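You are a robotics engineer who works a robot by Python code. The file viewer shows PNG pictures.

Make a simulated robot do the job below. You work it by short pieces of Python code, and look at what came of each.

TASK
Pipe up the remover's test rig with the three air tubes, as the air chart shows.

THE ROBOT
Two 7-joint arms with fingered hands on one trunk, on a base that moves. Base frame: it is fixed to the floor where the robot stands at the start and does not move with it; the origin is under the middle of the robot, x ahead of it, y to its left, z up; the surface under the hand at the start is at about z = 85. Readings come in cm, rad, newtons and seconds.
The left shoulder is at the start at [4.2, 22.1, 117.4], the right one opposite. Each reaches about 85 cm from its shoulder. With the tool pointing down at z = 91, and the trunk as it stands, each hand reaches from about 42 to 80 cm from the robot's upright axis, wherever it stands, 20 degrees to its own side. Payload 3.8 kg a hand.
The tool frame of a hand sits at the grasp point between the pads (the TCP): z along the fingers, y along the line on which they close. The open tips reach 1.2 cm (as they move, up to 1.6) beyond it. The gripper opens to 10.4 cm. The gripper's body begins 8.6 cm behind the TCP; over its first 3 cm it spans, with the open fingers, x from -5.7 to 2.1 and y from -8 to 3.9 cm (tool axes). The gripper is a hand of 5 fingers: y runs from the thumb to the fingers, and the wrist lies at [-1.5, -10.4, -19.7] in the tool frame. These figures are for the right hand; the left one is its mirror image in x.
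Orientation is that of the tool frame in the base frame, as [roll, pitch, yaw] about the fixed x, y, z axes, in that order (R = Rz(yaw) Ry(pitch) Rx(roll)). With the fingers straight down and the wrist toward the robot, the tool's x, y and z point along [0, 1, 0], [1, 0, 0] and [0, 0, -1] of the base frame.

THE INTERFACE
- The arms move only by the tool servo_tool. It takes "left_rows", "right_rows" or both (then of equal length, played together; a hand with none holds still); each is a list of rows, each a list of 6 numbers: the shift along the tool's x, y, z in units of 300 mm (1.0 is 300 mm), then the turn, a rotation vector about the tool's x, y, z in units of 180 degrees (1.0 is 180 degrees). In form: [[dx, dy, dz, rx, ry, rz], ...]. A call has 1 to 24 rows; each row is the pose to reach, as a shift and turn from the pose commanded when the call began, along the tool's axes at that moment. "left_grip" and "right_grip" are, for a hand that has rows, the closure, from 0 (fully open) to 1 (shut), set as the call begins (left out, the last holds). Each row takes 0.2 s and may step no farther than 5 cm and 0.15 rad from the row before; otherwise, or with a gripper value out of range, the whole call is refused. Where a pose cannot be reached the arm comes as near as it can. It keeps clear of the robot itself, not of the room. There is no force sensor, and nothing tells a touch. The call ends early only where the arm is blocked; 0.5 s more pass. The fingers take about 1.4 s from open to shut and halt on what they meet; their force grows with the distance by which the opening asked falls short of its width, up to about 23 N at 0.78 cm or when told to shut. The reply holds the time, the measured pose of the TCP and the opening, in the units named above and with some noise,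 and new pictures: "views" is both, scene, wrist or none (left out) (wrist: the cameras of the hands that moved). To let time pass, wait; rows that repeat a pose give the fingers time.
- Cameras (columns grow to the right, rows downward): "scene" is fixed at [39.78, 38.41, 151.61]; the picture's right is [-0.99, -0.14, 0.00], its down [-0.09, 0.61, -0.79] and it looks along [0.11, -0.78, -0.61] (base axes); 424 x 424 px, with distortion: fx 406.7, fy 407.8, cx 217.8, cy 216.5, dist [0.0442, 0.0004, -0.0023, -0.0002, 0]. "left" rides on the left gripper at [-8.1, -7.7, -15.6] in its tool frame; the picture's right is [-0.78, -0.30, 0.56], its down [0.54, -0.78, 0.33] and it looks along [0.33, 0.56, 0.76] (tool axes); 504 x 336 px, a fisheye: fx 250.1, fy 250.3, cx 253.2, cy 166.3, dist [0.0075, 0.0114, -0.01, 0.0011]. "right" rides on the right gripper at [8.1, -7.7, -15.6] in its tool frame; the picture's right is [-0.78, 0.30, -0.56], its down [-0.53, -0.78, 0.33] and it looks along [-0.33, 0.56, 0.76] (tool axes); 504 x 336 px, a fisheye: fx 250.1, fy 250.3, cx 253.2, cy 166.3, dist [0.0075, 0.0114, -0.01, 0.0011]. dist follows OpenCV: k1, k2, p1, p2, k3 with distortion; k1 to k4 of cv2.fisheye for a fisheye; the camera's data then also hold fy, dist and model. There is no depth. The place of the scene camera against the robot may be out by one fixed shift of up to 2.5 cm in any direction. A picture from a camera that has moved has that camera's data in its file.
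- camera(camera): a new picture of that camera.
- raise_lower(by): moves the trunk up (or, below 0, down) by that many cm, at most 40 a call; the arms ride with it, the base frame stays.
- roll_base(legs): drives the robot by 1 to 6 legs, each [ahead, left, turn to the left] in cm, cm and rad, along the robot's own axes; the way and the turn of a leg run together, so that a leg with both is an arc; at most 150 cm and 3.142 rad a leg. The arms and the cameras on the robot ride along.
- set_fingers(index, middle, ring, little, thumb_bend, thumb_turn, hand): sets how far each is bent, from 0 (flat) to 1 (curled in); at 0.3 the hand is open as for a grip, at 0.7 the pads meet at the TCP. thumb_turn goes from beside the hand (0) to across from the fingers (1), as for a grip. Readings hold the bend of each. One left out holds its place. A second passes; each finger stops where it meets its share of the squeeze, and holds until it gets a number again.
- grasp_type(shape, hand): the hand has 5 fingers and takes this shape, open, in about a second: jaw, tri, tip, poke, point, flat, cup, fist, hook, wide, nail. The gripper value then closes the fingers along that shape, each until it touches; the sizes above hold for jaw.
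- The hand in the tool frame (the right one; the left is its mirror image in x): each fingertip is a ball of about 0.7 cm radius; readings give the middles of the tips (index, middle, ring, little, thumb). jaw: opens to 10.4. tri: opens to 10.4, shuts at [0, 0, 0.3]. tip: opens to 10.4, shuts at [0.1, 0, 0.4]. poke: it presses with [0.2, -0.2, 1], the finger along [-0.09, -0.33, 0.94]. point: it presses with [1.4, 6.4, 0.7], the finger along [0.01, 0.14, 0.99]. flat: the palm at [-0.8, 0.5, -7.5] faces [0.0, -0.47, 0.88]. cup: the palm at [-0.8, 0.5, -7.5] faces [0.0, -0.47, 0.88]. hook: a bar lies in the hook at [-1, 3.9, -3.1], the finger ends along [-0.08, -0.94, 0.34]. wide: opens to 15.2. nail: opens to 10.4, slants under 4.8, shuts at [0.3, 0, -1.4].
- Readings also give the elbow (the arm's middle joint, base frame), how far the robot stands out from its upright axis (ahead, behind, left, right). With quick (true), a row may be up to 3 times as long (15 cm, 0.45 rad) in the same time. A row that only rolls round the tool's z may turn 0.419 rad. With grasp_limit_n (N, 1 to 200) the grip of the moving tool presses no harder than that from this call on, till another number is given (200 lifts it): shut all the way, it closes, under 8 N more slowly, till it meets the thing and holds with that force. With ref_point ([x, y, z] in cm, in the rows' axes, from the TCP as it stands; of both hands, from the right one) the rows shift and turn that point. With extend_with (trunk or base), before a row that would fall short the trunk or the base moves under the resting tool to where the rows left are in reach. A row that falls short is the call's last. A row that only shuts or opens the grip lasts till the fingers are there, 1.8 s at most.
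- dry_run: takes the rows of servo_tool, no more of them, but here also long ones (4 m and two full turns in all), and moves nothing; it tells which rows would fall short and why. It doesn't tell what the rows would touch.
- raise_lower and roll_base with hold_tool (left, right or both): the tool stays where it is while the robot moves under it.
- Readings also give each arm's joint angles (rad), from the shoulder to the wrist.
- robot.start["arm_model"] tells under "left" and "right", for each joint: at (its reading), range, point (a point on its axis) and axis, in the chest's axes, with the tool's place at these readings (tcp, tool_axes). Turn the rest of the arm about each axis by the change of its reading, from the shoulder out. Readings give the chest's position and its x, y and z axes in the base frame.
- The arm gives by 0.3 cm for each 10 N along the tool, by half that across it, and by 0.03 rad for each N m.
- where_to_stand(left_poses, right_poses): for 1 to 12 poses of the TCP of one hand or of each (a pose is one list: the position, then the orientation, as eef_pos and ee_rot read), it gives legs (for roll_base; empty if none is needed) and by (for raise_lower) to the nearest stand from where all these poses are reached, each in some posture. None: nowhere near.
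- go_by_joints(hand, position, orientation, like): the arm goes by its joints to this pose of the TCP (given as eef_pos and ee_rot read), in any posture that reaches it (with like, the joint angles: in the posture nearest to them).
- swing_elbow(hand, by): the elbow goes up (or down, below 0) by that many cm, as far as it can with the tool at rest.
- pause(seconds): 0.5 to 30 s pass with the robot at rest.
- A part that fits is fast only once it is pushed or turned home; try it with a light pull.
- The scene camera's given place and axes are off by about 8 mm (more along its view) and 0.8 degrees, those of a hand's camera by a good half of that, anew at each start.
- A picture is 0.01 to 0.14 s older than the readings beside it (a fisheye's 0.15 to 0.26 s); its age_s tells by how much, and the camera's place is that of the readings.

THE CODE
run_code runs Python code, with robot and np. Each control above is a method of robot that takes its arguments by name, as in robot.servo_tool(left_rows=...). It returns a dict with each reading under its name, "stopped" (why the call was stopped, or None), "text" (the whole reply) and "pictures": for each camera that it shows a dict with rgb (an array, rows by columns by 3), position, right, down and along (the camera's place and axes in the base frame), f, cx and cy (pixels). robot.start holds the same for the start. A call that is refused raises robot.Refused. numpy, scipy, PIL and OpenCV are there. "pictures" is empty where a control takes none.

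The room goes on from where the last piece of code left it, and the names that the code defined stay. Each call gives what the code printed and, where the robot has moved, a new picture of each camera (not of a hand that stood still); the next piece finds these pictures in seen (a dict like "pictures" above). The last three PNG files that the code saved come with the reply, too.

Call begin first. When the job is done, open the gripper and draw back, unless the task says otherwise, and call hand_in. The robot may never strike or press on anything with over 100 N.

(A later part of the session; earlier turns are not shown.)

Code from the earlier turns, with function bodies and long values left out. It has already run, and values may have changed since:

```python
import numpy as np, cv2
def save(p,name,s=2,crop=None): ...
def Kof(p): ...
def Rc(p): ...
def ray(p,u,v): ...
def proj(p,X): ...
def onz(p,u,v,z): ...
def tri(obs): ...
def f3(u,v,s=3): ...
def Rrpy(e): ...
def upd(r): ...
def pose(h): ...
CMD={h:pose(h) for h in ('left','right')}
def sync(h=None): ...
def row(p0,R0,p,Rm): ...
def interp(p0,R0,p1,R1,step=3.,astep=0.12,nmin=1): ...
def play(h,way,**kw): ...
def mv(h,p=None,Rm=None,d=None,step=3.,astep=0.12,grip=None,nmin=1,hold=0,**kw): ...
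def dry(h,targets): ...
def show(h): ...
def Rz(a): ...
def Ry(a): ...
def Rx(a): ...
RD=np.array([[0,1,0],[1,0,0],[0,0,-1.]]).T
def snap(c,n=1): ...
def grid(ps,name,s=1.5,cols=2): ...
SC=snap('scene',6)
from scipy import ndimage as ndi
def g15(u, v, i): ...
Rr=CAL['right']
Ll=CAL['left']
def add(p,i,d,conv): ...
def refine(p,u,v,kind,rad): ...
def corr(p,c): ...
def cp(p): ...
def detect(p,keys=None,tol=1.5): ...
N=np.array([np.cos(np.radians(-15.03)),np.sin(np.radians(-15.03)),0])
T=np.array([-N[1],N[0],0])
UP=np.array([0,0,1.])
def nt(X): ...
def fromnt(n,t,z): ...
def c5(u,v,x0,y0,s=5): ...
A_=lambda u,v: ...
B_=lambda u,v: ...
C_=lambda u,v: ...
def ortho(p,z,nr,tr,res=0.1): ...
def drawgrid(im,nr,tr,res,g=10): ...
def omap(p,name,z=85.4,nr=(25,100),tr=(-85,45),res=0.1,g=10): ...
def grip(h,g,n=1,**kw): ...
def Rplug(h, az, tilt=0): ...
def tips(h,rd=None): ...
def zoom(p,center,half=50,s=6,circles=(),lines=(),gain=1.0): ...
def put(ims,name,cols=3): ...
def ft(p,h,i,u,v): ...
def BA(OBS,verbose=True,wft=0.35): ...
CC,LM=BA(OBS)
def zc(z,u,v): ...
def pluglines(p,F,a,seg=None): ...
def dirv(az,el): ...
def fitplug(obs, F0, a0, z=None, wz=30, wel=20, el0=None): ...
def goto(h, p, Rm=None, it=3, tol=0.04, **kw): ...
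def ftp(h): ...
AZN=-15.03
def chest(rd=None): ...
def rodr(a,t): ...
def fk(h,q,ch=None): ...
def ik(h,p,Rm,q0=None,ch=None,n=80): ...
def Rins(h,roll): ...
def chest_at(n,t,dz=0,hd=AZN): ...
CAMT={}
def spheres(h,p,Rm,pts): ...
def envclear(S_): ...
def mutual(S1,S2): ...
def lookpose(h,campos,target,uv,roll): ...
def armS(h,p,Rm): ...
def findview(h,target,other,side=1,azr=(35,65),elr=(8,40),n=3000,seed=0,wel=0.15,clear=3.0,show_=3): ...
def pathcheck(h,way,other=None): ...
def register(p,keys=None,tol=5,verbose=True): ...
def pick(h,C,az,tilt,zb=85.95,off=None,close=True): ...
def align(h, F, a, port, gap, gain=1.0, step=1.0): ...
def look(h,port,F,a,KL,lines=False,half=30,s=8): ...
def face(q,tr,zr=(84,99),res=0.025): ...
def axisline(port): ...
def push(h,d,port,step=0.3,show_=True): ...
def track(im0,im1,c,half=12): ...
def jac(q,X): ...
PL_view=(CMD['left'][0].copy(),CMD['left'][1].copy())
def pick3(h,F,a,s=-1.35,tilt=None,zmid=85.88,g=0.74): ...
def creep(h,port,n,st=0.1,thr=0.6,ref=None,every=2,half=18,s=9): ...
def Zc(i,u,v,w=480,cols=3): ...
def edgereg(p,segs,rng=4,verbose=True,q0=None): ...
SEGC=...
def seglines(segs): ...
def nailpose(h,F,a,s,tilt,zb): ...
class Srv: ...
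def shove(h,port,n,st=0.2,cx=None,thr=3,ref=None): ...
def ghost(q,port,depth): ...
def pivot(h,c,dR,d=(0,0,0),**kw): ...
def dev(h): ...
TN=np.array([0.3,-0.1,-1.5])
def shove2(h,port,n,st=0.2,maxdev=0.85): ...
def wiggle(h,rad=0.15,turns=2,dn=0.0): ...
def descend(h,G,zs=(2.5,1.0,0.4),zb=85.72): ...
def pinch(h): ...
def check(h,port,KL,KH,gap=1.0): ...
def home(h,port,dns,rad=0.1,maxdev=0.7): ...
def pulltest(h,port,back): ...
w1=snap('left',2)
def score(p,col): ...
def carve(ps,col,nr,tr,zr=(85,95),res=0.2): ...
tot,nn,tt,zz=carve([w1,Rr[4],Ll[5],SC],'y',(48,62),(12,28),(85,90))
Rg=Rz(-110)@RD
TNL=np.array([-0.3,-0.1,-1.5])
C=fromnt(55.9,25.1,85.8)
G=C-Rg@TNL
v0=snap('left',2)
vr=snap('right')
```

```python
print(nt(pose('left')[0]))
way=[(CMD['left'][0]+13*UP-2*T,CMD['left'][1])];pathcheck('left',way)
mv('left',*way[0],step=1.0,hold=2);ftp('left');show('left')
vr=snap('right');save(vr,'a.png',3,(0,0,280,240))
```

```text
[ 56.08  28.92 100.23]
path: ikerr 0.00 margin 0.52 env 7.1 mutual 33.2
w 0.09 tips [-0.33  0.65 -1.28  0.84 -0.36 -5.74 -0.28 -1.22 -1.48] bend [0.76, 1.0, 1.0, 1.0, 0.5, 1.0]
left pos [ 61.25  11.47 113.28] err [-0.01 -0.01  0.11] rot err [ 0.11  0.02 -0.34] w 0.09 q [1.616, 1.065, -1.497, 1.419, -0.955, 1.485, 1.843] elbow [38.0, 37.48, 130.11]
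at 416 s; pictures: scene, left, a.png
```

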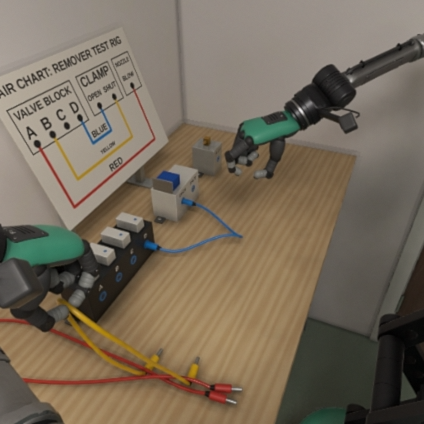

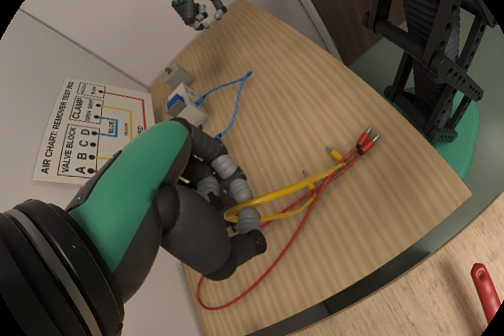

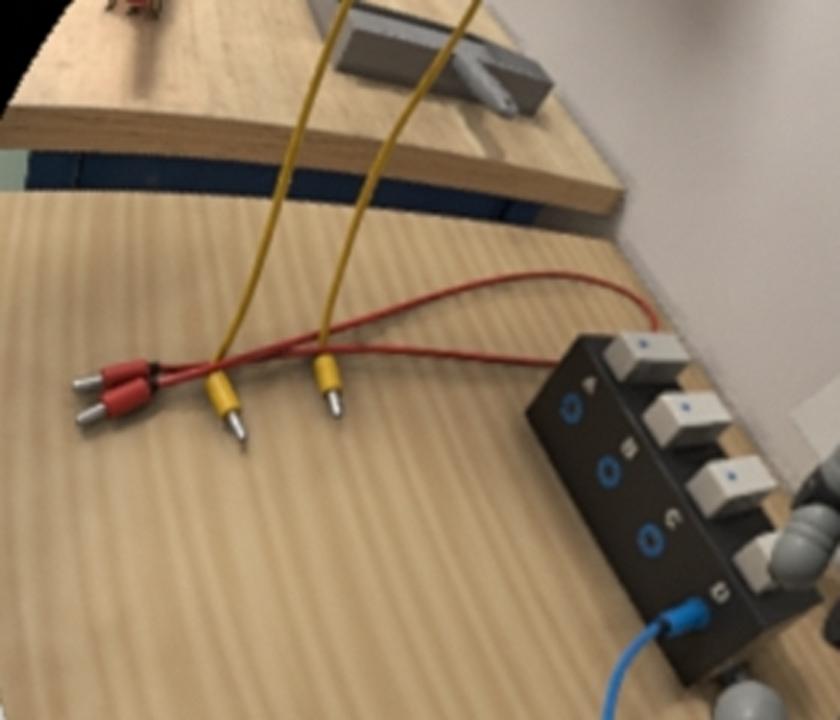

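```python
way=[(CMD['left'][0]+7*UP-3*T-1*N,CMD['left'][1]),(CMD['left'][0]+13*UP-6*T-2*N,CMD['left'][1])];pathcheck('left',way)
mv('left',*way[0],step=0.8,hold=2);va=snap('right')
mv('left',*way[1],step=0.8,hold=4);ftp('left');show('left')
vr=snap('right');put([zoom(p,(110,110),110,3) for p in (va,vr)],'a.png')
```

```text
path: ikerr 0.00 margin 0.43 env 19.5 mutual 31.0
w 0.08 tips [-0.33  0.65 -1.28  0.84 -0.36 -5.74 -0.28 -1.22 -1.48] bend [0.76, 1.0, 1.0, 1.0, 0.5, 1.0]
left pos [ 57.79   6.17 126.37] err [ 0.01 -0.03  0.2 ] rot err [ 0.11  0.02 -0.23] w 0.08 q [1.81, 0.958, -1.393, 1.457, -0.908, 1.616, 2.135] elbow [39.21, 35.17, 134.08]
at 423 s; pictures: scene, left, a.png
```

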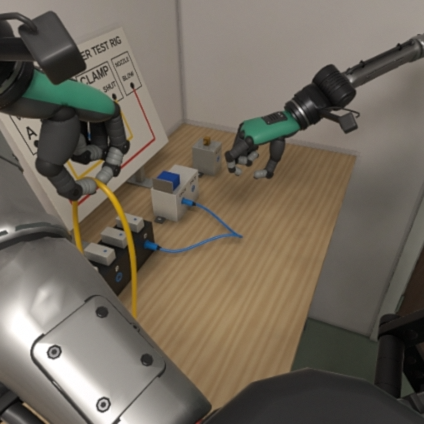

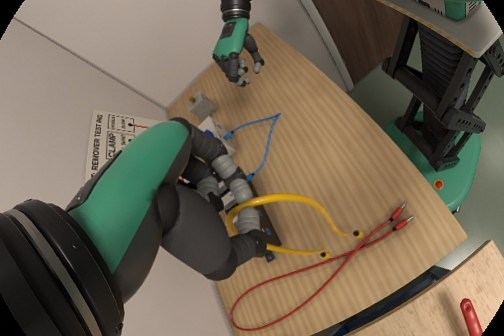

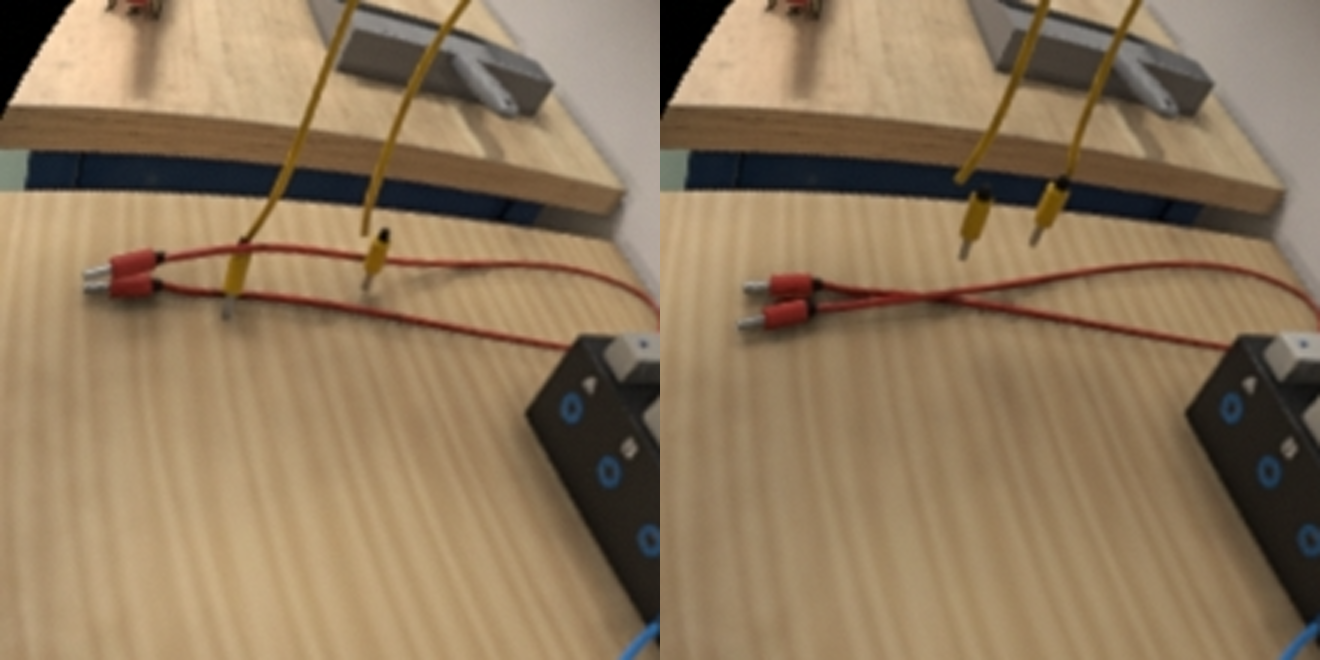

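```python
way=[(fromnt(48,-50,106),Rz(40)@Ry(-25)@RD)];pathcheck('right',way)
mv('right',*way[0],step=3)
way=[(fromnt(45.5,0,126.2),CMD['left'][1])];pathcheck('left',way+[(fromnt(45.5,-10,110),CMD['left'][1]),(fromnt(45,-30,88),CMD['left'][1])])
mv('left',*way[0],step=1.2,hold=3);upd(robot.pause(seconds=1.5));ftp('left')
vr=snap('right',2);vl=snap('left',2);sc=snap('scene',2)
put([zoom(vr,fromnt(45,0,92),60,4),zoom(sc,fromnt(45,0,92),60,4),zoom(vl,fromnt(45,0,92),60,4)],'a.png')
```

```text
path: ikerr 0.00 margin 0.06 env 3.1 mutual 34.4
path: ikerr 0.00 margin 0.01 env -0.8 mutual 16.0
w 0.08 tips [-0.33  0.65 -1.28  0.84 -0.36 -5.74 -0.28 -1.22 -1.48] bend [0.76, 1.0, 1.0, 1.0, 0.5, 1.0]
at 437 s; pictures: scene, right, left, a.png
```

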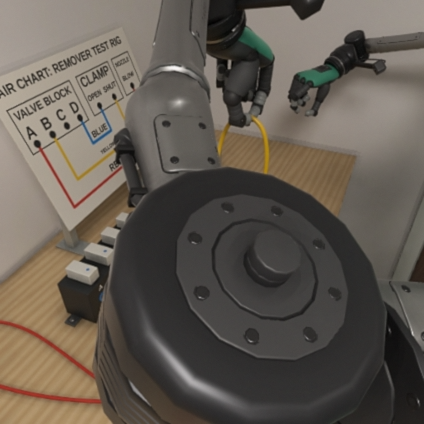

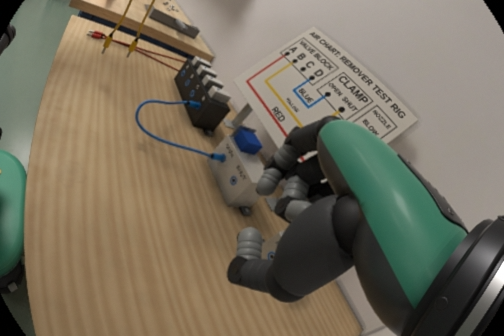

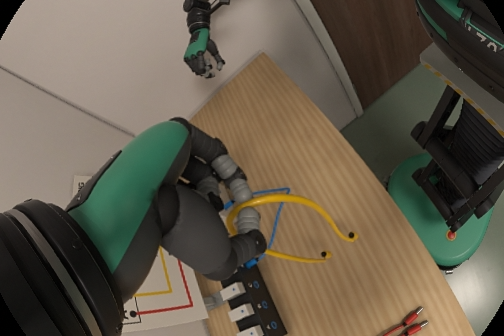

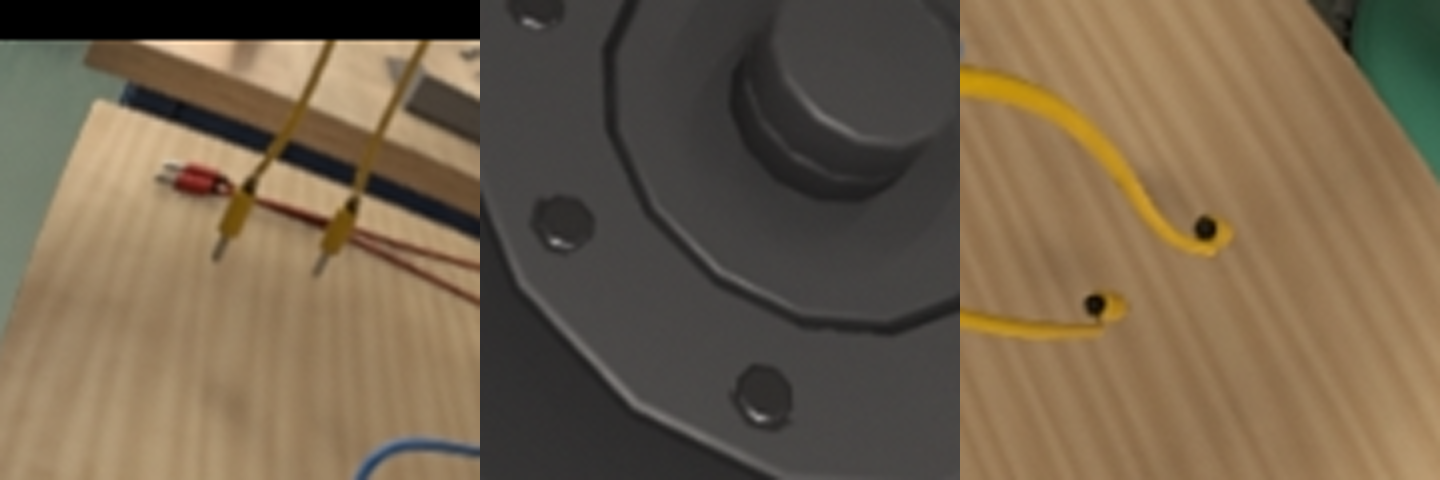

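```python
z0=zoom(vr,fromnt(45,0,92),60,4);z2=zoom(vl,fromnt(45,0,92),60,4)
for (u,v),(u2,v2) in [((250,187),(1205-960,228)),((353,205),(1095-960,304))]:
    X,e=tri([(cp(vr),*zc(z0,u,v)),(cp(vl),*zc(z2,u2,v2))]);print(nt(X),e)
Rl=CMD['left'][1]
print(dry('left',[(fromnt(45.5,3,120),Rl),(fromnt(45.5,-8,112),Rl),(fromnt(45.5,-20,100),Rl),(fromnt(45.5,-27,86),Rl)]))
```

```text
[44.05  0.19 95.16] [array([-0.2, -0. ]), array([-0.2,  0.1])]
[50.16  0.53 96.15] [array([-0.3, -0.1]), array([-0.3,  0.1])]
every row is in reach
left fingertips at the last pose, as now bent (base frame): [[36.3, -38.2, 87.3], [37.8, -37.8, 91.7], [39.4, -38.2, 92.4], [40.6, -38.5, 92.9], [37.0, -36.6, 87.4]]
at 437 s; pictures: scene
```

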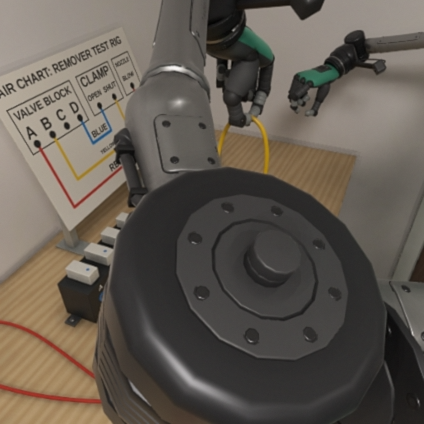

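```python
mv('left',fromnt(43,6,123),step=1.0,hold=2)
way=[]
for ph in np.linspace(8,90,30):
    f=np.radians(ph);way.append((fromnt(43,6-37*np.sin(f),85.3+35*np.cos(f)),Rl))
P1=way[0][0];mv('left',P1,step=0.8)
play('left',way[1:16]);show('left');va=snap('right')
r=play('left',way[16:28]);show('left');print(nt(pose('left')[0]));vb=snap('right');vl=snap('left')
grid([va,vb],'a.png',1.5)
```

```text
left pos [ 35.68 -32.87 107.67] err [-0.01  0.03  0.07] rot err [ 0.11  0.02 -0.23] w 0.1 q [1.67, 0.033, -1.703, 1.513, -1.333, 0.817, 2.887] elbow [43.4, 9.1, 131.06]
left pos [ 33.47 -40.95  88.65] err [-0.07 -0.03 -0.1 ] rot err [ 0.11  0.02 -0.23] w 0.1 q [1.086, -0.367, -1.62, 0.819, -1.672, 0.784, 2.557] elbow [34.1, 0.14, 116.54]
[ 42.94 -30.87  88.65]
at 448 s; pictures: scene, left, a.png
```

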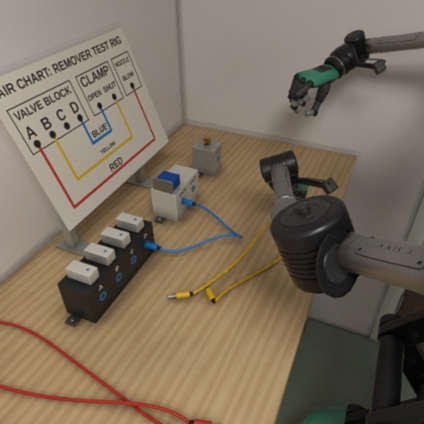

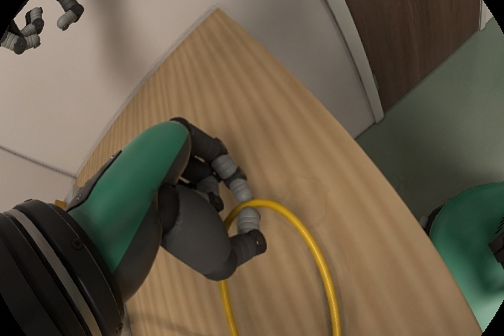

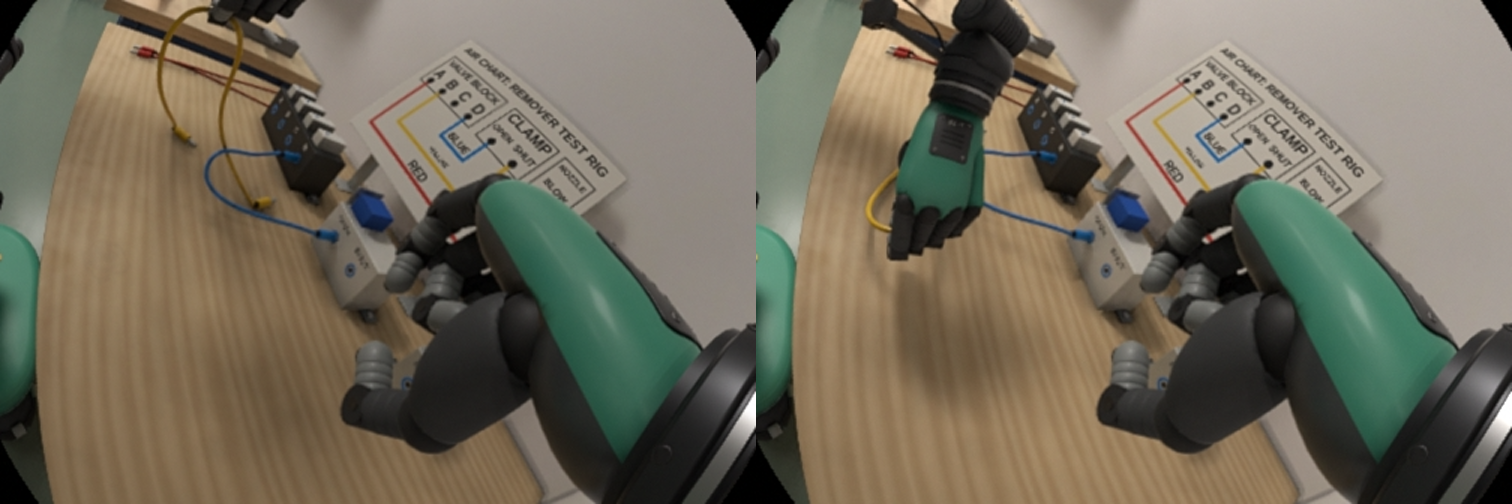

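```python
mv('left',fromnt(43,-31,85.0),step=0.8,hold=1);print(nt(tips('left')[[0,4]]).ravel())
grip('left',0.6,2,grasp_limit_n=200)
mv('left',d=12*UP,step=1.5)
way=[(fromnt(46,-5,106),Rz(-85)@Ry(-10)@RD),(fromnt(50,16,104),Rz(-65)@Ry(-20)@RD)];pathcheck('left',way)
mv('left',*way[0],step=3,hold=2);w1=snap('left',2)
mv('left',*way[1],step=3,hold=2);w2=snap('left',2);vr=snap('right',2)
ims=[drawgrid(ortho(cp(p),85.8,(30,76),(-50,36),0.08),(30,76),(-50,36),0.08) for p in (w1,w2)]
put(ims,'a.png',1)
```

```text
!! short left 2.757238541148359 0.006225762395158765 time: 449.0
left_eef_pos: [33.43, -40.9, 87.75]
left_ee_rot: [-3.14, 0.001, -0.355]
left_grip_width: 0.1
left_shape: nail
left_bend: [0.76, 1.0, 1.0, 1.0, 0.5, 1.0]
left_fingertips: [[-0.33, 0.65, -1.28], [0.84, -0.36, -5.74], [2.47, -0.44, -6.36], [3.67, -0.58, -6.93], [-0.28, -1.22, -1.48]]
left_joint angles: [1.072, -0.379, -1.621, 0.789, -1.669, 0.775, 2.536]
left_elbow: [33.62, -0.23, 116.1]
left hand out of reach, approached as far as the arm can: row 2 (row 2: the arm would meet the robot's body; short by 0.6 cm and 0.0 rad)
right_eef_pos: [33.56, -60.74, 106.11]
right_ee_rot: [2.7, -0.
[ 42.51 -31.45  89.03  42.73 -29.59  89.23]
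path: ikerr 0.25 margin 0.00 env 5.5 mutual 15.1
at 457 s; pictures: scene, left, a.png
```

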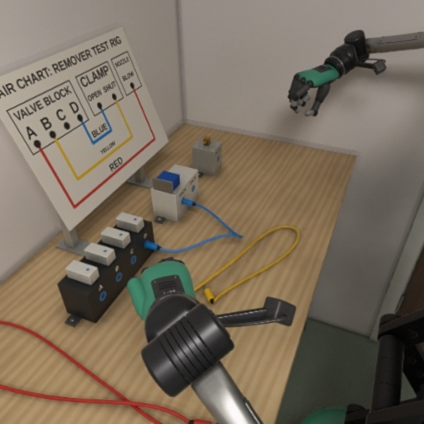

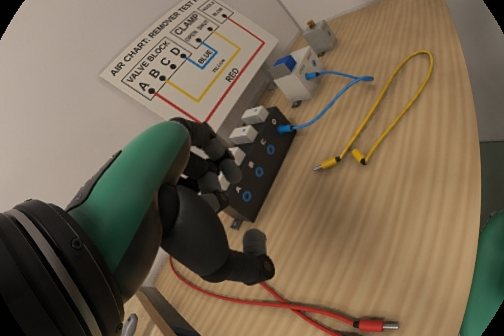

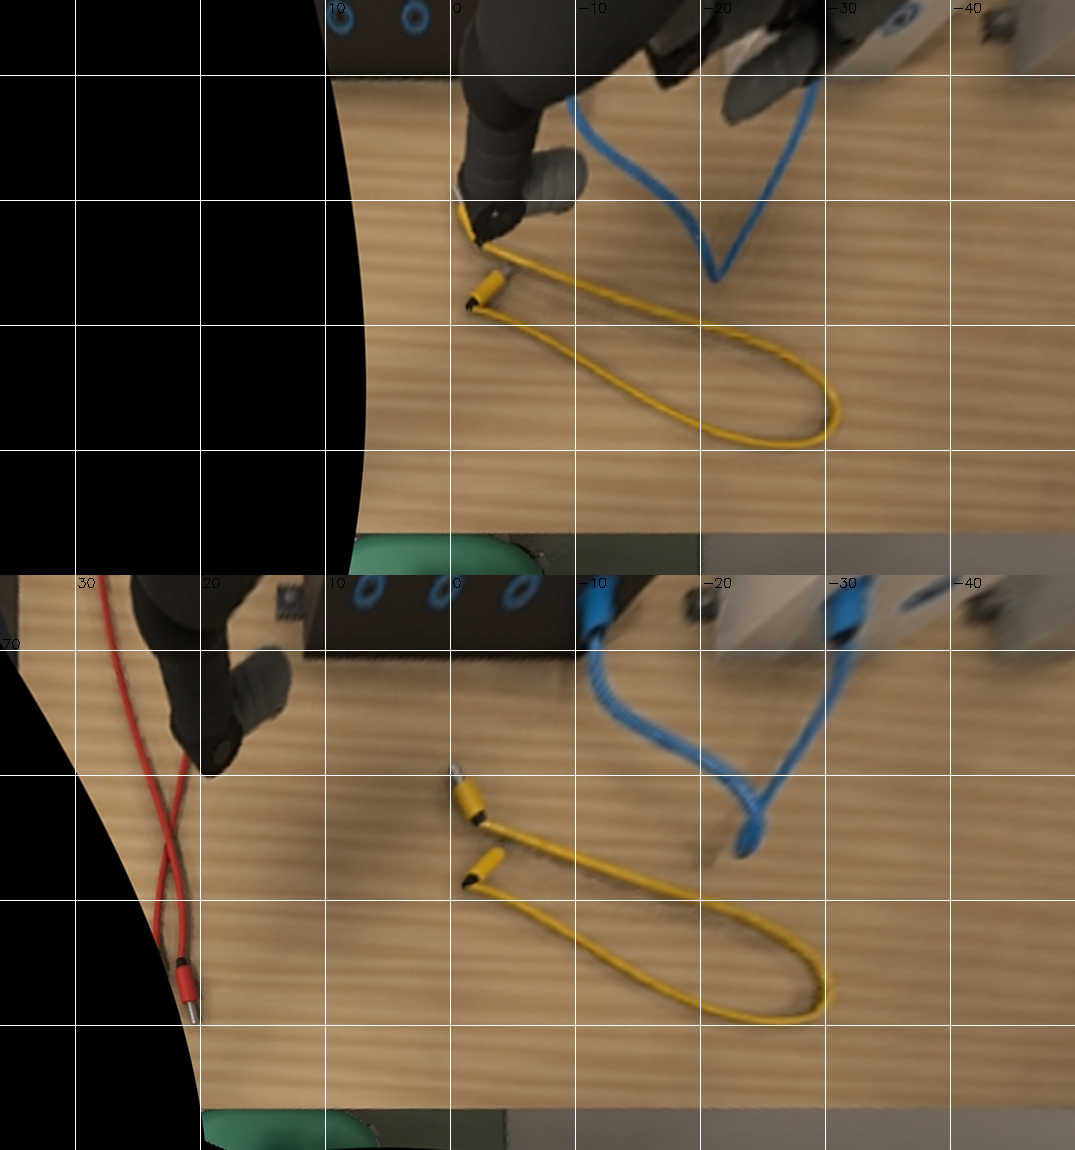

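```python
mv('left',fromnt(56,27,108),step=3)
az=np.radians(30+AZN);a=dirv(az,0);F=fromnt(59.3,-0.9,86.05)
G,Rg=nailpose('right',F,a,-1.6,18,85.75)
grip('right',0.74)
way=[(fromnt(52,-22,104),Rplug('right',50,18)),(G+10*UP,Rg),(G+4*UP,Rg)];pathcheck('right',way);print(dry('right',way+[(G,Rg)]))
for p,Rm in way: r=mv('right',p,Rm,step=2.5,astep=0.11)
upd(robot.pause(seconds=0.5));show('right')
vr=snap('right',3);vl=snap('left',3);qr=cp(vr);qr['done']=1;ql=register(vl,['B','C','cBL','cS','cO','cA'])
Z=[zoom(ql,F-a,25,11,gain=1.3),zoom(qr,F-a,45,6,gain=1.3,lines=pluglines(qr,F,a))];put(Z,'a.png')
```

```text
path: ikerr 0.00 margin 0.17 env -0.6 mutual 14.2
every row is in reach
right fingertips at the last pose, as now bent (base frame): [[56.2, -18.7, 85.8], [53.6, -16.9, 88.8], [51.7, -17.1, 89.1], [50.5, -17.3, 89.3], [55.0, -14.7, 86.0]]
right pos [ 55.77 -16.58  88.45] err [0.04 0.12 0.18] rot err [-0.01 -0.29  0.24] w 2.63 q [1.096, 0.223, -1.658, 1.447, 0.45, -1.623, 2.512] elbow [27.48, -34.14, 115.89]
reg left {'B': (-0.1, 0.0), 'C': (0.1, -0.0), 'cS': (0.1, 0.1), 'cO': (-0.1, -0.1), 'cA': (0.1, 0.0)} shift nt [ 0.02 -0.06 -0.02] rot [ 0.04  0.05 -0.03]
at 466 s; pictures: scene, right, left, a.png
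```

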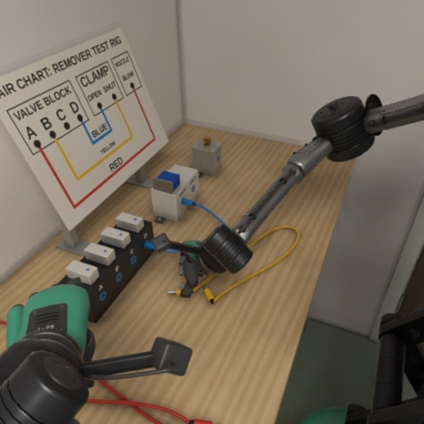

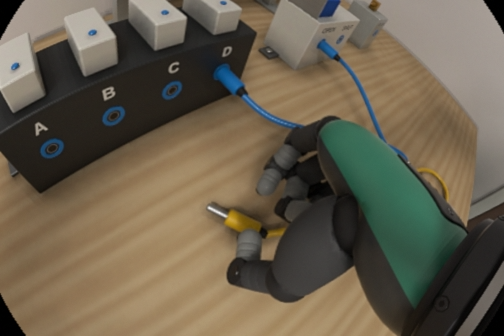

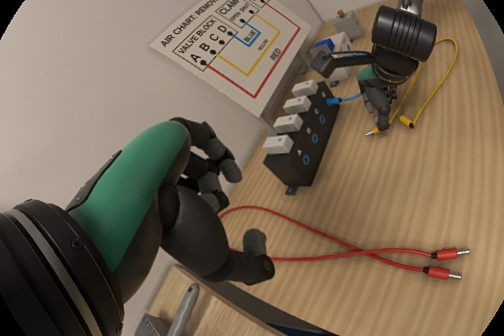

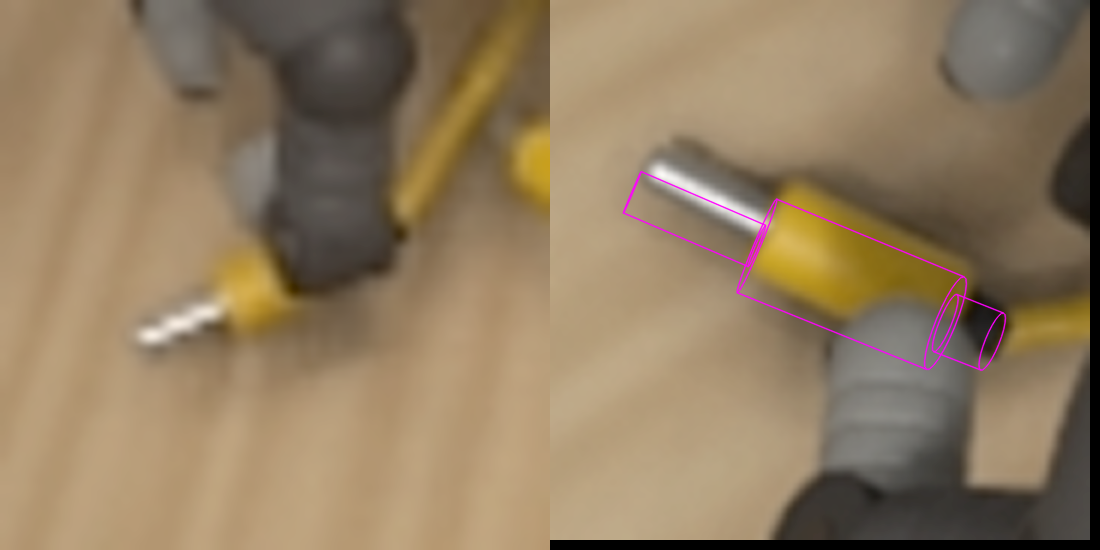

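```python
qr2=register(vr,['A','B','C','vA','vB','vC'])
F,a=fitplug([(qr2,1.55,*zc(Z[1],665-550,163)),(qr2,0,*zc(Z[1],773-550,221)),(qr2,-3.5,*zc(Z[1],1005-550,328)),(ql,1.55,*zc(Z[0],148,337)),(ql,0,*zc(Z[0],228,305))],F,a)
Fk,ak=fitplug([(qr,1.55,*zc(Z[1],665-550,163)),(qr,0,*zc(Z[1],773-550,221)),(qr,-3.5,*zc(Z[1],1005-550,328))],F,a,z=F[2]+0.1,el0=np.arcsin(a[2]),wel=100)
tl=min(26,18+max(0,np.degrees(np.arcsin(a[2])))*0.7);print(tl)
G,Rg=nailpose('right',Fk,ak,-1.6,tl,85.75)
mv('right',G+3.2*UP,Rg)
if descend('right',G,zb=85.68):
    v0=snap('right',2);pinch('right');va=snap('right',2)
    mv('right',d=3*UP,step=0.8,hold=2);ftp('right');vb=snap('right',2)
    put([zoom(p,(250,215),45,5,gain=1.3) for p in (v0,va,vb)],'a.png')
```

```text
reg right {'A': (-0.1, 0.0), 'B': (-0.0, 0.0), 'C': (0.1, 0.0), 'vA': (0.1, 0.0), 'vB': (-0.0, -0.0), 'vC': (-0.1, -0.0)} shift nt [ 0.1   0.04 -0.11] rot [-0.11  0.02 -0.03]
F [ 57.19 -16.69  85.83] nt [59.56 -1.29 85.83] az,el [10.43 -2.96] res [ 0.51  0.64 -0.37 -0.53 -0.27  0.05  0.16 -0.03 -0.3  -0.49]
F [ 57.11 -16.74  85.94] nt [59.5  -1.35 85.94] az,el [10.39 -2.96] res [ 0.57  0.6  -0.33 -0.57 -0.26  0.02]
18.0
2.5 [58.98 -3.88 88.29 57.15 -0.07 88.52] [0.04 0.09 0.26]
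1.0 [58.97 -3.82 86.92 57.14 -0.01 87.15] [0.03 0.15 0.39]
0.4 [58.96 -3.87 86.24 57.12 -0.07 86.47] [0.01 0.09 0.31]
[58.9  -3.84 85.77 57.07 -0.11 85.83] [-0.06  0.17  0.39]
w 2.71 tips [ 0.2   2.06 -1.39 -0.79 -0.37 -4.73  0.16 -2.09 -1.46] bend [0.71, 0.93, 0.95, 0.96, 0.5, 1.0]
w 0.98 tips [ 0.31  0.96 -1.36 -0.88 -0.26 -4.94  0.3  -1.3  -1.57] bend [0.74, 0.94, 0.96, 0.97, 0.5, 1.0]
w 0.65 tips [ 0.4   0.88 -1.4  -0.77 -0.16 -5.96  0.18 -1.31 -1.64] bend [0.75, 1.0, 1.0, 1.0, 0.5, 1.0]
w 0.58 tips [ 0.31  0.98 -1.28 -0.77 -0.16 -5.96  0.14 -1.4  -1.56] bend [0.74, 1.0, 1.0, 1.0, 0.5, 1.0]
at 475 s; pictures: scene, right, a.png
```

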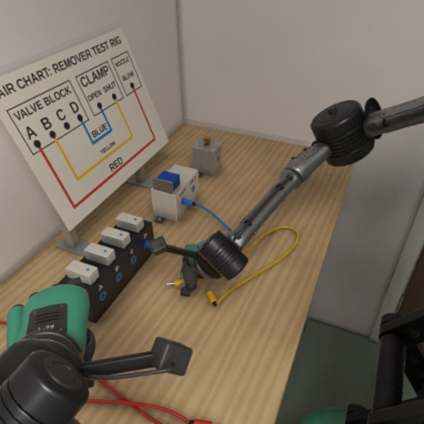

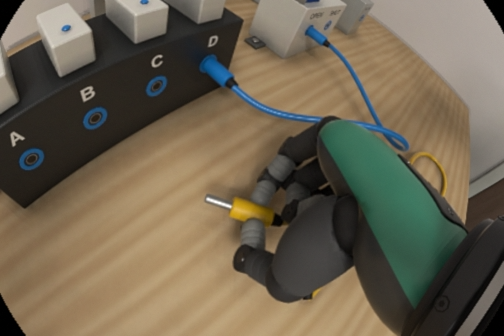

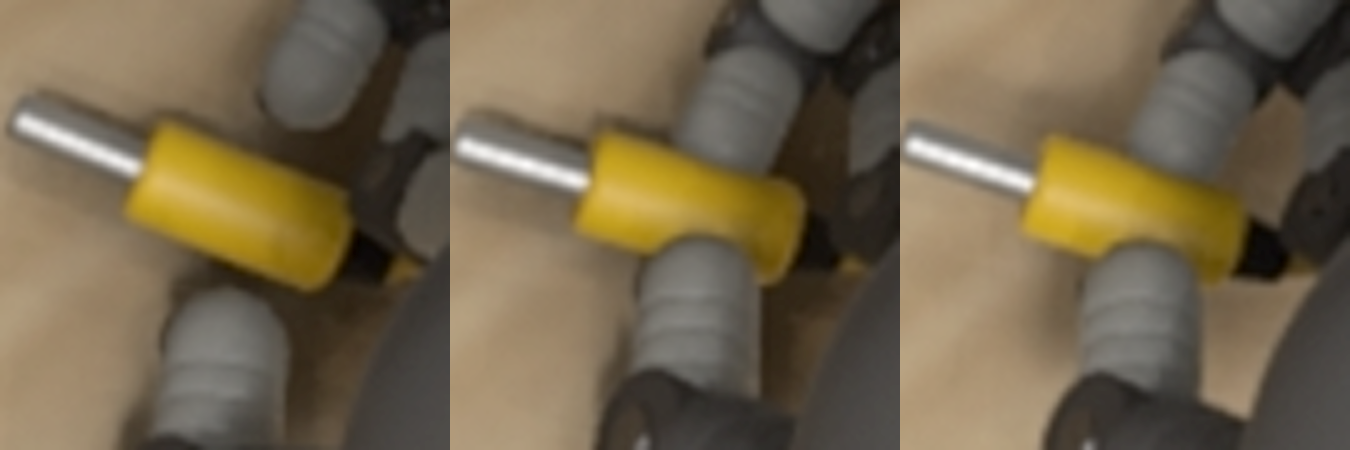

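```python
Ri=rodr(N,np.radians(25))@Rplug('right',AZN-3,20)
way=[(fromnt(60,-6,98),Rplug('right',10,20)),(fromnt(61,-18,104),Rplug('right',0,20)),(fromnt(62,-32,102),Ri)];pathcheck('right',way)
ims=[]
for p,Rm in way:
    r=mv('right',p,Rm,step=1.2,astep=0.08,hold=1);ims.append(snap('scene')['rgb'][130:380,130:380]);ftp('right')
grid(ims,'a.png',2,3)
```

```text
path: ikerr 0.00 margin 0.08 env 1.8 mutual 16.5
w 0.58 tips [ 0.31  0.98 -1.28 -0.77 -0.16 -5.96  0.14 -1.4  -1.56] bend [0.74, 1.0, 1.0, 1.0, 0.5, 1.0]
w 0.58 tips [ 0.31  0.98 -1.28 -0.77 -0.16 -5.96  0.14 -1.4  -1.56] bend [0.75, 1.0, 1.0, 1.0, 0.5, 1.0]
w 0.57 tips [ 0.31  0.98 -1.28 -0.77 -0.16 -5.96  0.14 -1.4  -1.56] bend [0.75, 1.0, 1.0, 1.0, 0.5, 1.0]
at 483 s; pictures: scene, right, a.png
```

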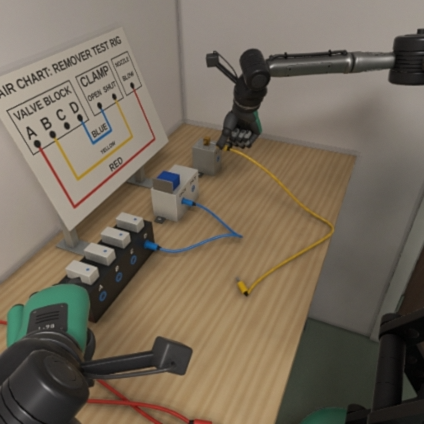

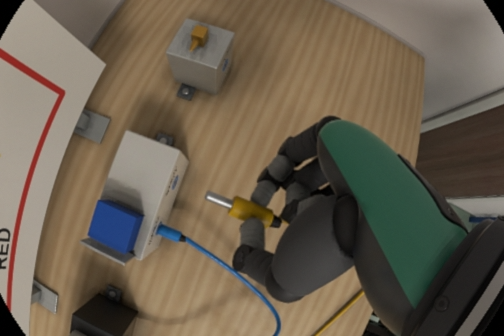

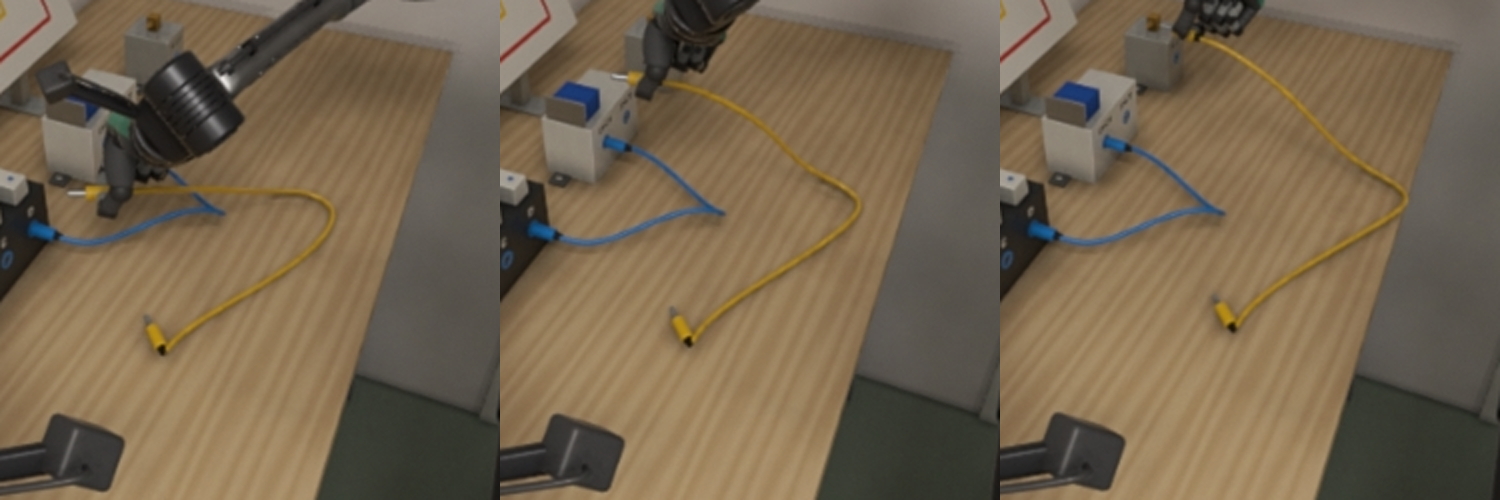

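```python
oth=np.vstack([armS('right',LM['SHUT']-1.6*N-Ri@TN,Ri),armS('right',LM['SHUT']-7*N-Ri@TN,Ri)])
mv('right',LM['SHUT']-6.5*N-Ri@TN,Ri,step=1.2,hold=1);show('right');ftp('right')
PV=PL_view[0]-2.5*T+2.0*N+2.5*UP
way=[(fromnt(62,12,110),PL_view[1]),(PV+6*T+2*UP-2*N,PL_view[1]),(PV,PL_view[1])]
pathcheck('left',way,oth);print(dry('left',way));print(nt(PV+PL_view[1]@CAMT['left'][0]))
```

```text
ik right 0.00 0.71 [ 0.89  0.62 -0.97  1.1   0.69 -1.3   2.2 ]
ik right 0.00 0.64 [ 0.72  0.77 -0.88  1.41  0.66 -1.37  2.29]
right pos [ 53.66 -47.17  88.31] err [-0.01 -0.21  0.13] rot err [-0.02 -0.16 -0.09] w 0.57 q [1.004, 0.86, -1.311, 1.391, 0.876, -1.236, 2.423] elbow [15.66, -48.3, 118.46]
w 0.57 tips [ 0.31  0.98 -1.28 -0.77 -0.16 -5.96  0.14 -1.4  -1.56] bend [0.75, 1.0, 1.0, 1.0, 0.5, 1.0]
path: ikerr 0.00 margin 0.28 env 4.7 mutual 7.5
every row is in reach
left fingertips at the last pose, as now bent (base frame): [[62.4, -33.2, 108.2], [61.5, -28.6, 107.4], [61.7, -27.2, 108.5], [61.8, -26.3, 109.4], [64.7, -29.5, 104.7]]
[56.16 -6.44 96.47]
at 486 s; pictures: scene, right
```

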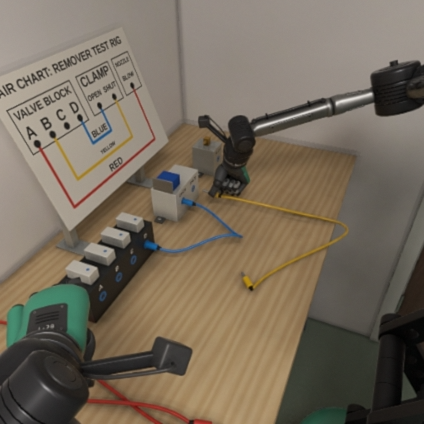

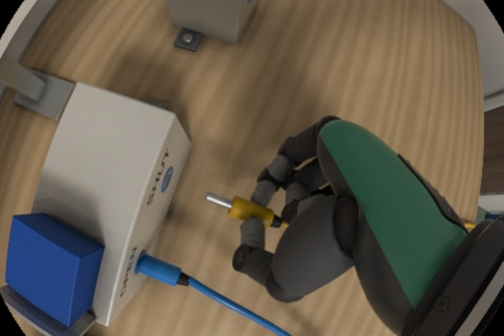

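```python
grip('left',0.85)
PV2=PV-2.5*T
way[2]=(PV2,PL_view[1]);pathcheck('left',way,oth)
for p,Rm in way: r=mv('left',p,Rm,step=3,astep=0.12)
upd(robot.pause(seconds=0.5));show('left');ftp('right')
KS=['SHUT','cBL','cS','cO','cA','cB']
vl=snap('left',3);vr=snap('right',3);ql=register(vl,KS);qr=edgereg(vr,SEGC[2:],3)
Z=[zoom(ql,LM['SHUT']-4.5*N,35,9,gain=1.4),zoom(qr,(232,200),55,6,gain=1.3,lines=axisline(LM['SHUT']))];put(Z,'a.png',2)
```

```text
path: ikerr 0.00 margin 0.24 env 4.7 mutual 5.1
left pos [ 63.86 -34.82 106.16] err [-0.2  -0.02 -0.05] rot err [-0.05 -0.21  0.37] w 1.56 q [0.588, -0.171, -0.522, 0.953, -0.7, 0.518, -0.052] elbow [30.87, 8.37, 107.39]
w 0.6 tips [ 0.31  0.98 -1.28 -0.77 -0.16 -5.96  0.13 -1.34 -1.54] bend [0.75, 1.0, 1.0, 1.0, 0.5, 1.0]
reg left {'SHUT': (-0.0, 0.0), 'cBL': (-0.0, -0.0), 'cS': (-0.0, 0.1), 'cO': (2.0, -1.3), 'cB': (-0.0, 0.0)} shift nt [-0.06  0.03  0.08] rot [-0.02 -0.08  0.04]
edgereg n 21 med 0.09 shift [ 0.04  0.09 -0.01] [-0.01 -0.01  0.02]
at 494 s; pictures: scene, left, a.png
```

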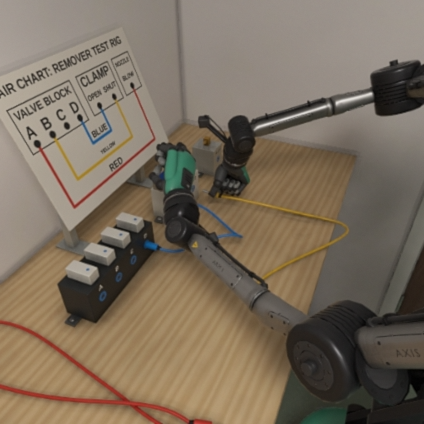

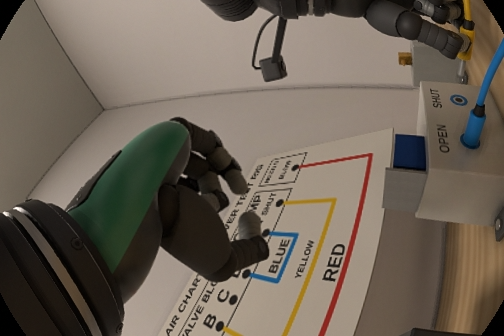

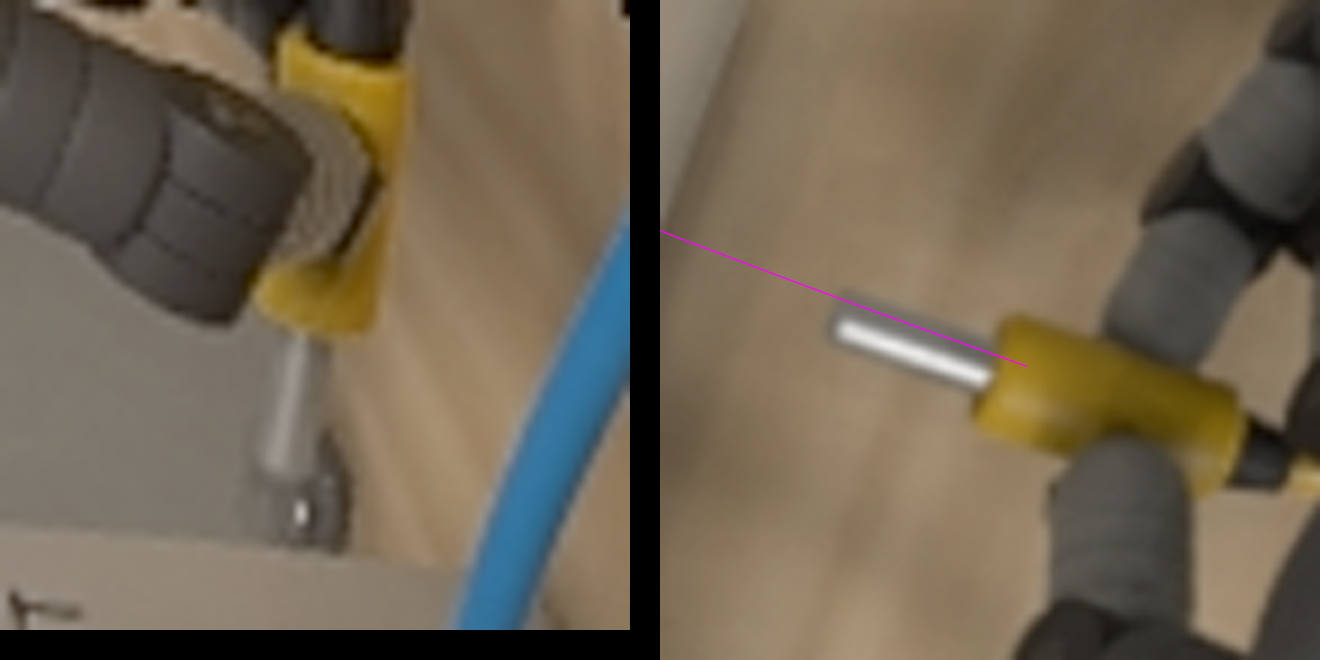

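```python
F,a=fitplug([(ql,1.5,*zc(Z[0],283,458)),(ql,0,*zc(Z[0],313,308)),(ql,-2.75,*zc(Z[0],347,48)),(qr,1.5,*zc(Z[1],855-660,321)),(qr,0,*zc(Z[1],995-660,371)),(qr,-2.75,*zc(Z[1],1228-660,445))],LM['SHUT']-5*N,N)
P,Rt=pose('right');print('in tool',(F-P)@Rt,a@Rt)
F,a=align('right',F,a,LM['SHUT'],0.6);ftp('right')
def check(h,port,KL,KH,gap=1.0,segs=None):
    o='left' if h=='right' else 'right'
    vo=snap(o,3);vh=snap(h,3);qo=register(vo,KL);qh=edgereg(vh,segs,3) if segs else register(vh,KH)
    ax=[np.array([port-N*s for s in np.linspace(0,7,8)])]
    Z=[zoom(qo,port-2.2*N,32,10,lines=ax+ghost(qo,port,-gap)[:4],gain=1.4),zoom(qh,port-2.2*N,45,7,lines=ax+ghost(qh,port,-gap)[:4],gain=1.3)];put(Z,'a.png');return qo,qh,Z
ql,qr,Z=check('right',LM['SHUT'],['SHUT','cBL','cS','cB'],None,0.6,SEGC[2:])
```

```text
F [ 55.15 -47.74  89.73] nt [ 65.65 -31.81  89.73] az,el [-13.89   4.6 ] res [ 0.41 -1.4  -0.34  0.45 -0.28  0.32  0.69  0.64 -0.62 -0.3  -0.55 -0.19]
in tool [ 1.92 -0.52 -0.76] [ 0.95 -0.1   0.28]
tip off (n,t,z) [-2.85  0.19  0.27] dir [1.13 4.6 ]
expected tip off [-0.51  0.35  0.02]
w 0.6 tips [ 0.31  0.98 -1.28 -0.77 -0.16 -5.96  0.13 -1.34 -1.54] bend [0.75, 1.0, 1.0, 1.0, 0.5, 1.0]
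reg left {'SHUT': (0.0, -0.0), 'cBL': (-0.0, 0.1), 'cS': (0.0, -0.0), 'cB': (-0.0, -0.0)} shift nt [-0.1   0.03  0.1 ] rot [-0.03 -0.04  0.08]
edgereg n 27 med 0.09 shift [ 0.17  0.07 -0.39] [ 0.   -0.01 -0.01]
at 495 s; pictures: scene, right, a.png
```

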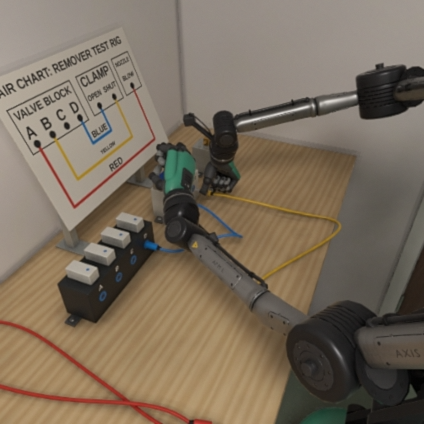

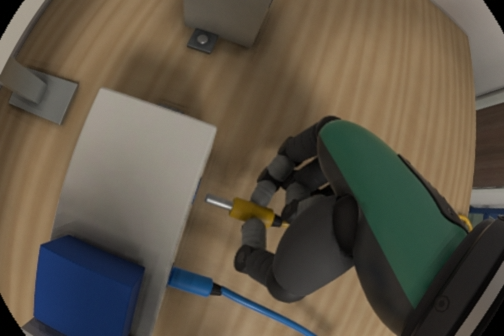

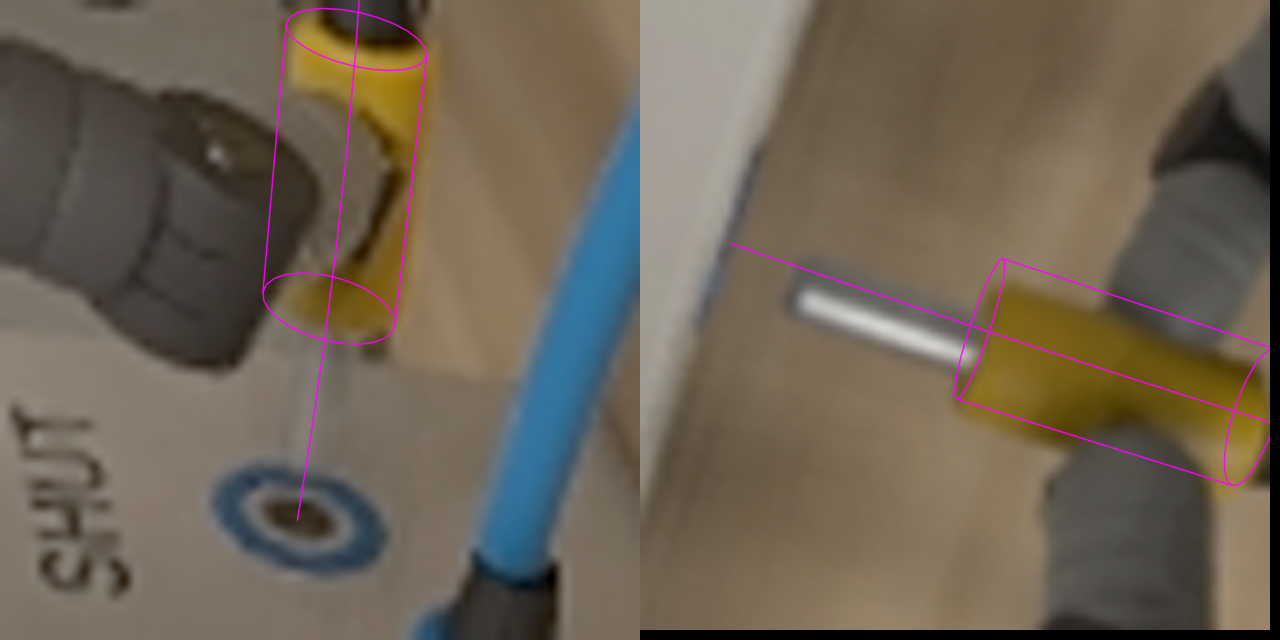

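```python
mv('right',d=-0.19*T+0.42*N+0.0*UP,hold=2);ftp('right');dev('right')
ql,qr,Z=check('right',LM['SHUT'],['cBL','cS','cB','SHUT'],None,0.3,SEGC[2:])
```

```text
w 0.59 tips [ 0.31  0.98 -1.28 -0.77 -0.16 -5.96  0.18 -1.39 -1.49] bend [0.75, 1.0, 1.0, 1.0, 0.5, 1.0]
dev pos [-0.06  0.08  0.1 ] rot(n,t,z) deg [-0.16 -0.21  0.02]
reg left {'cBL': (-0.1, 0.2), 'cS': (-0.0, 0.1), 'cB': (0.0, -0.2), 'SHUT': (0.1, -0.1)} shift nt [-0.18  0.03  0.08] rot [-0.09 -0.03  0.04]
edgereg n 27 med 0.09 shift [-0.04  0.06 -0.17] [-0. -0.  0.]
at 496 s; pictures: scene, a.png
```

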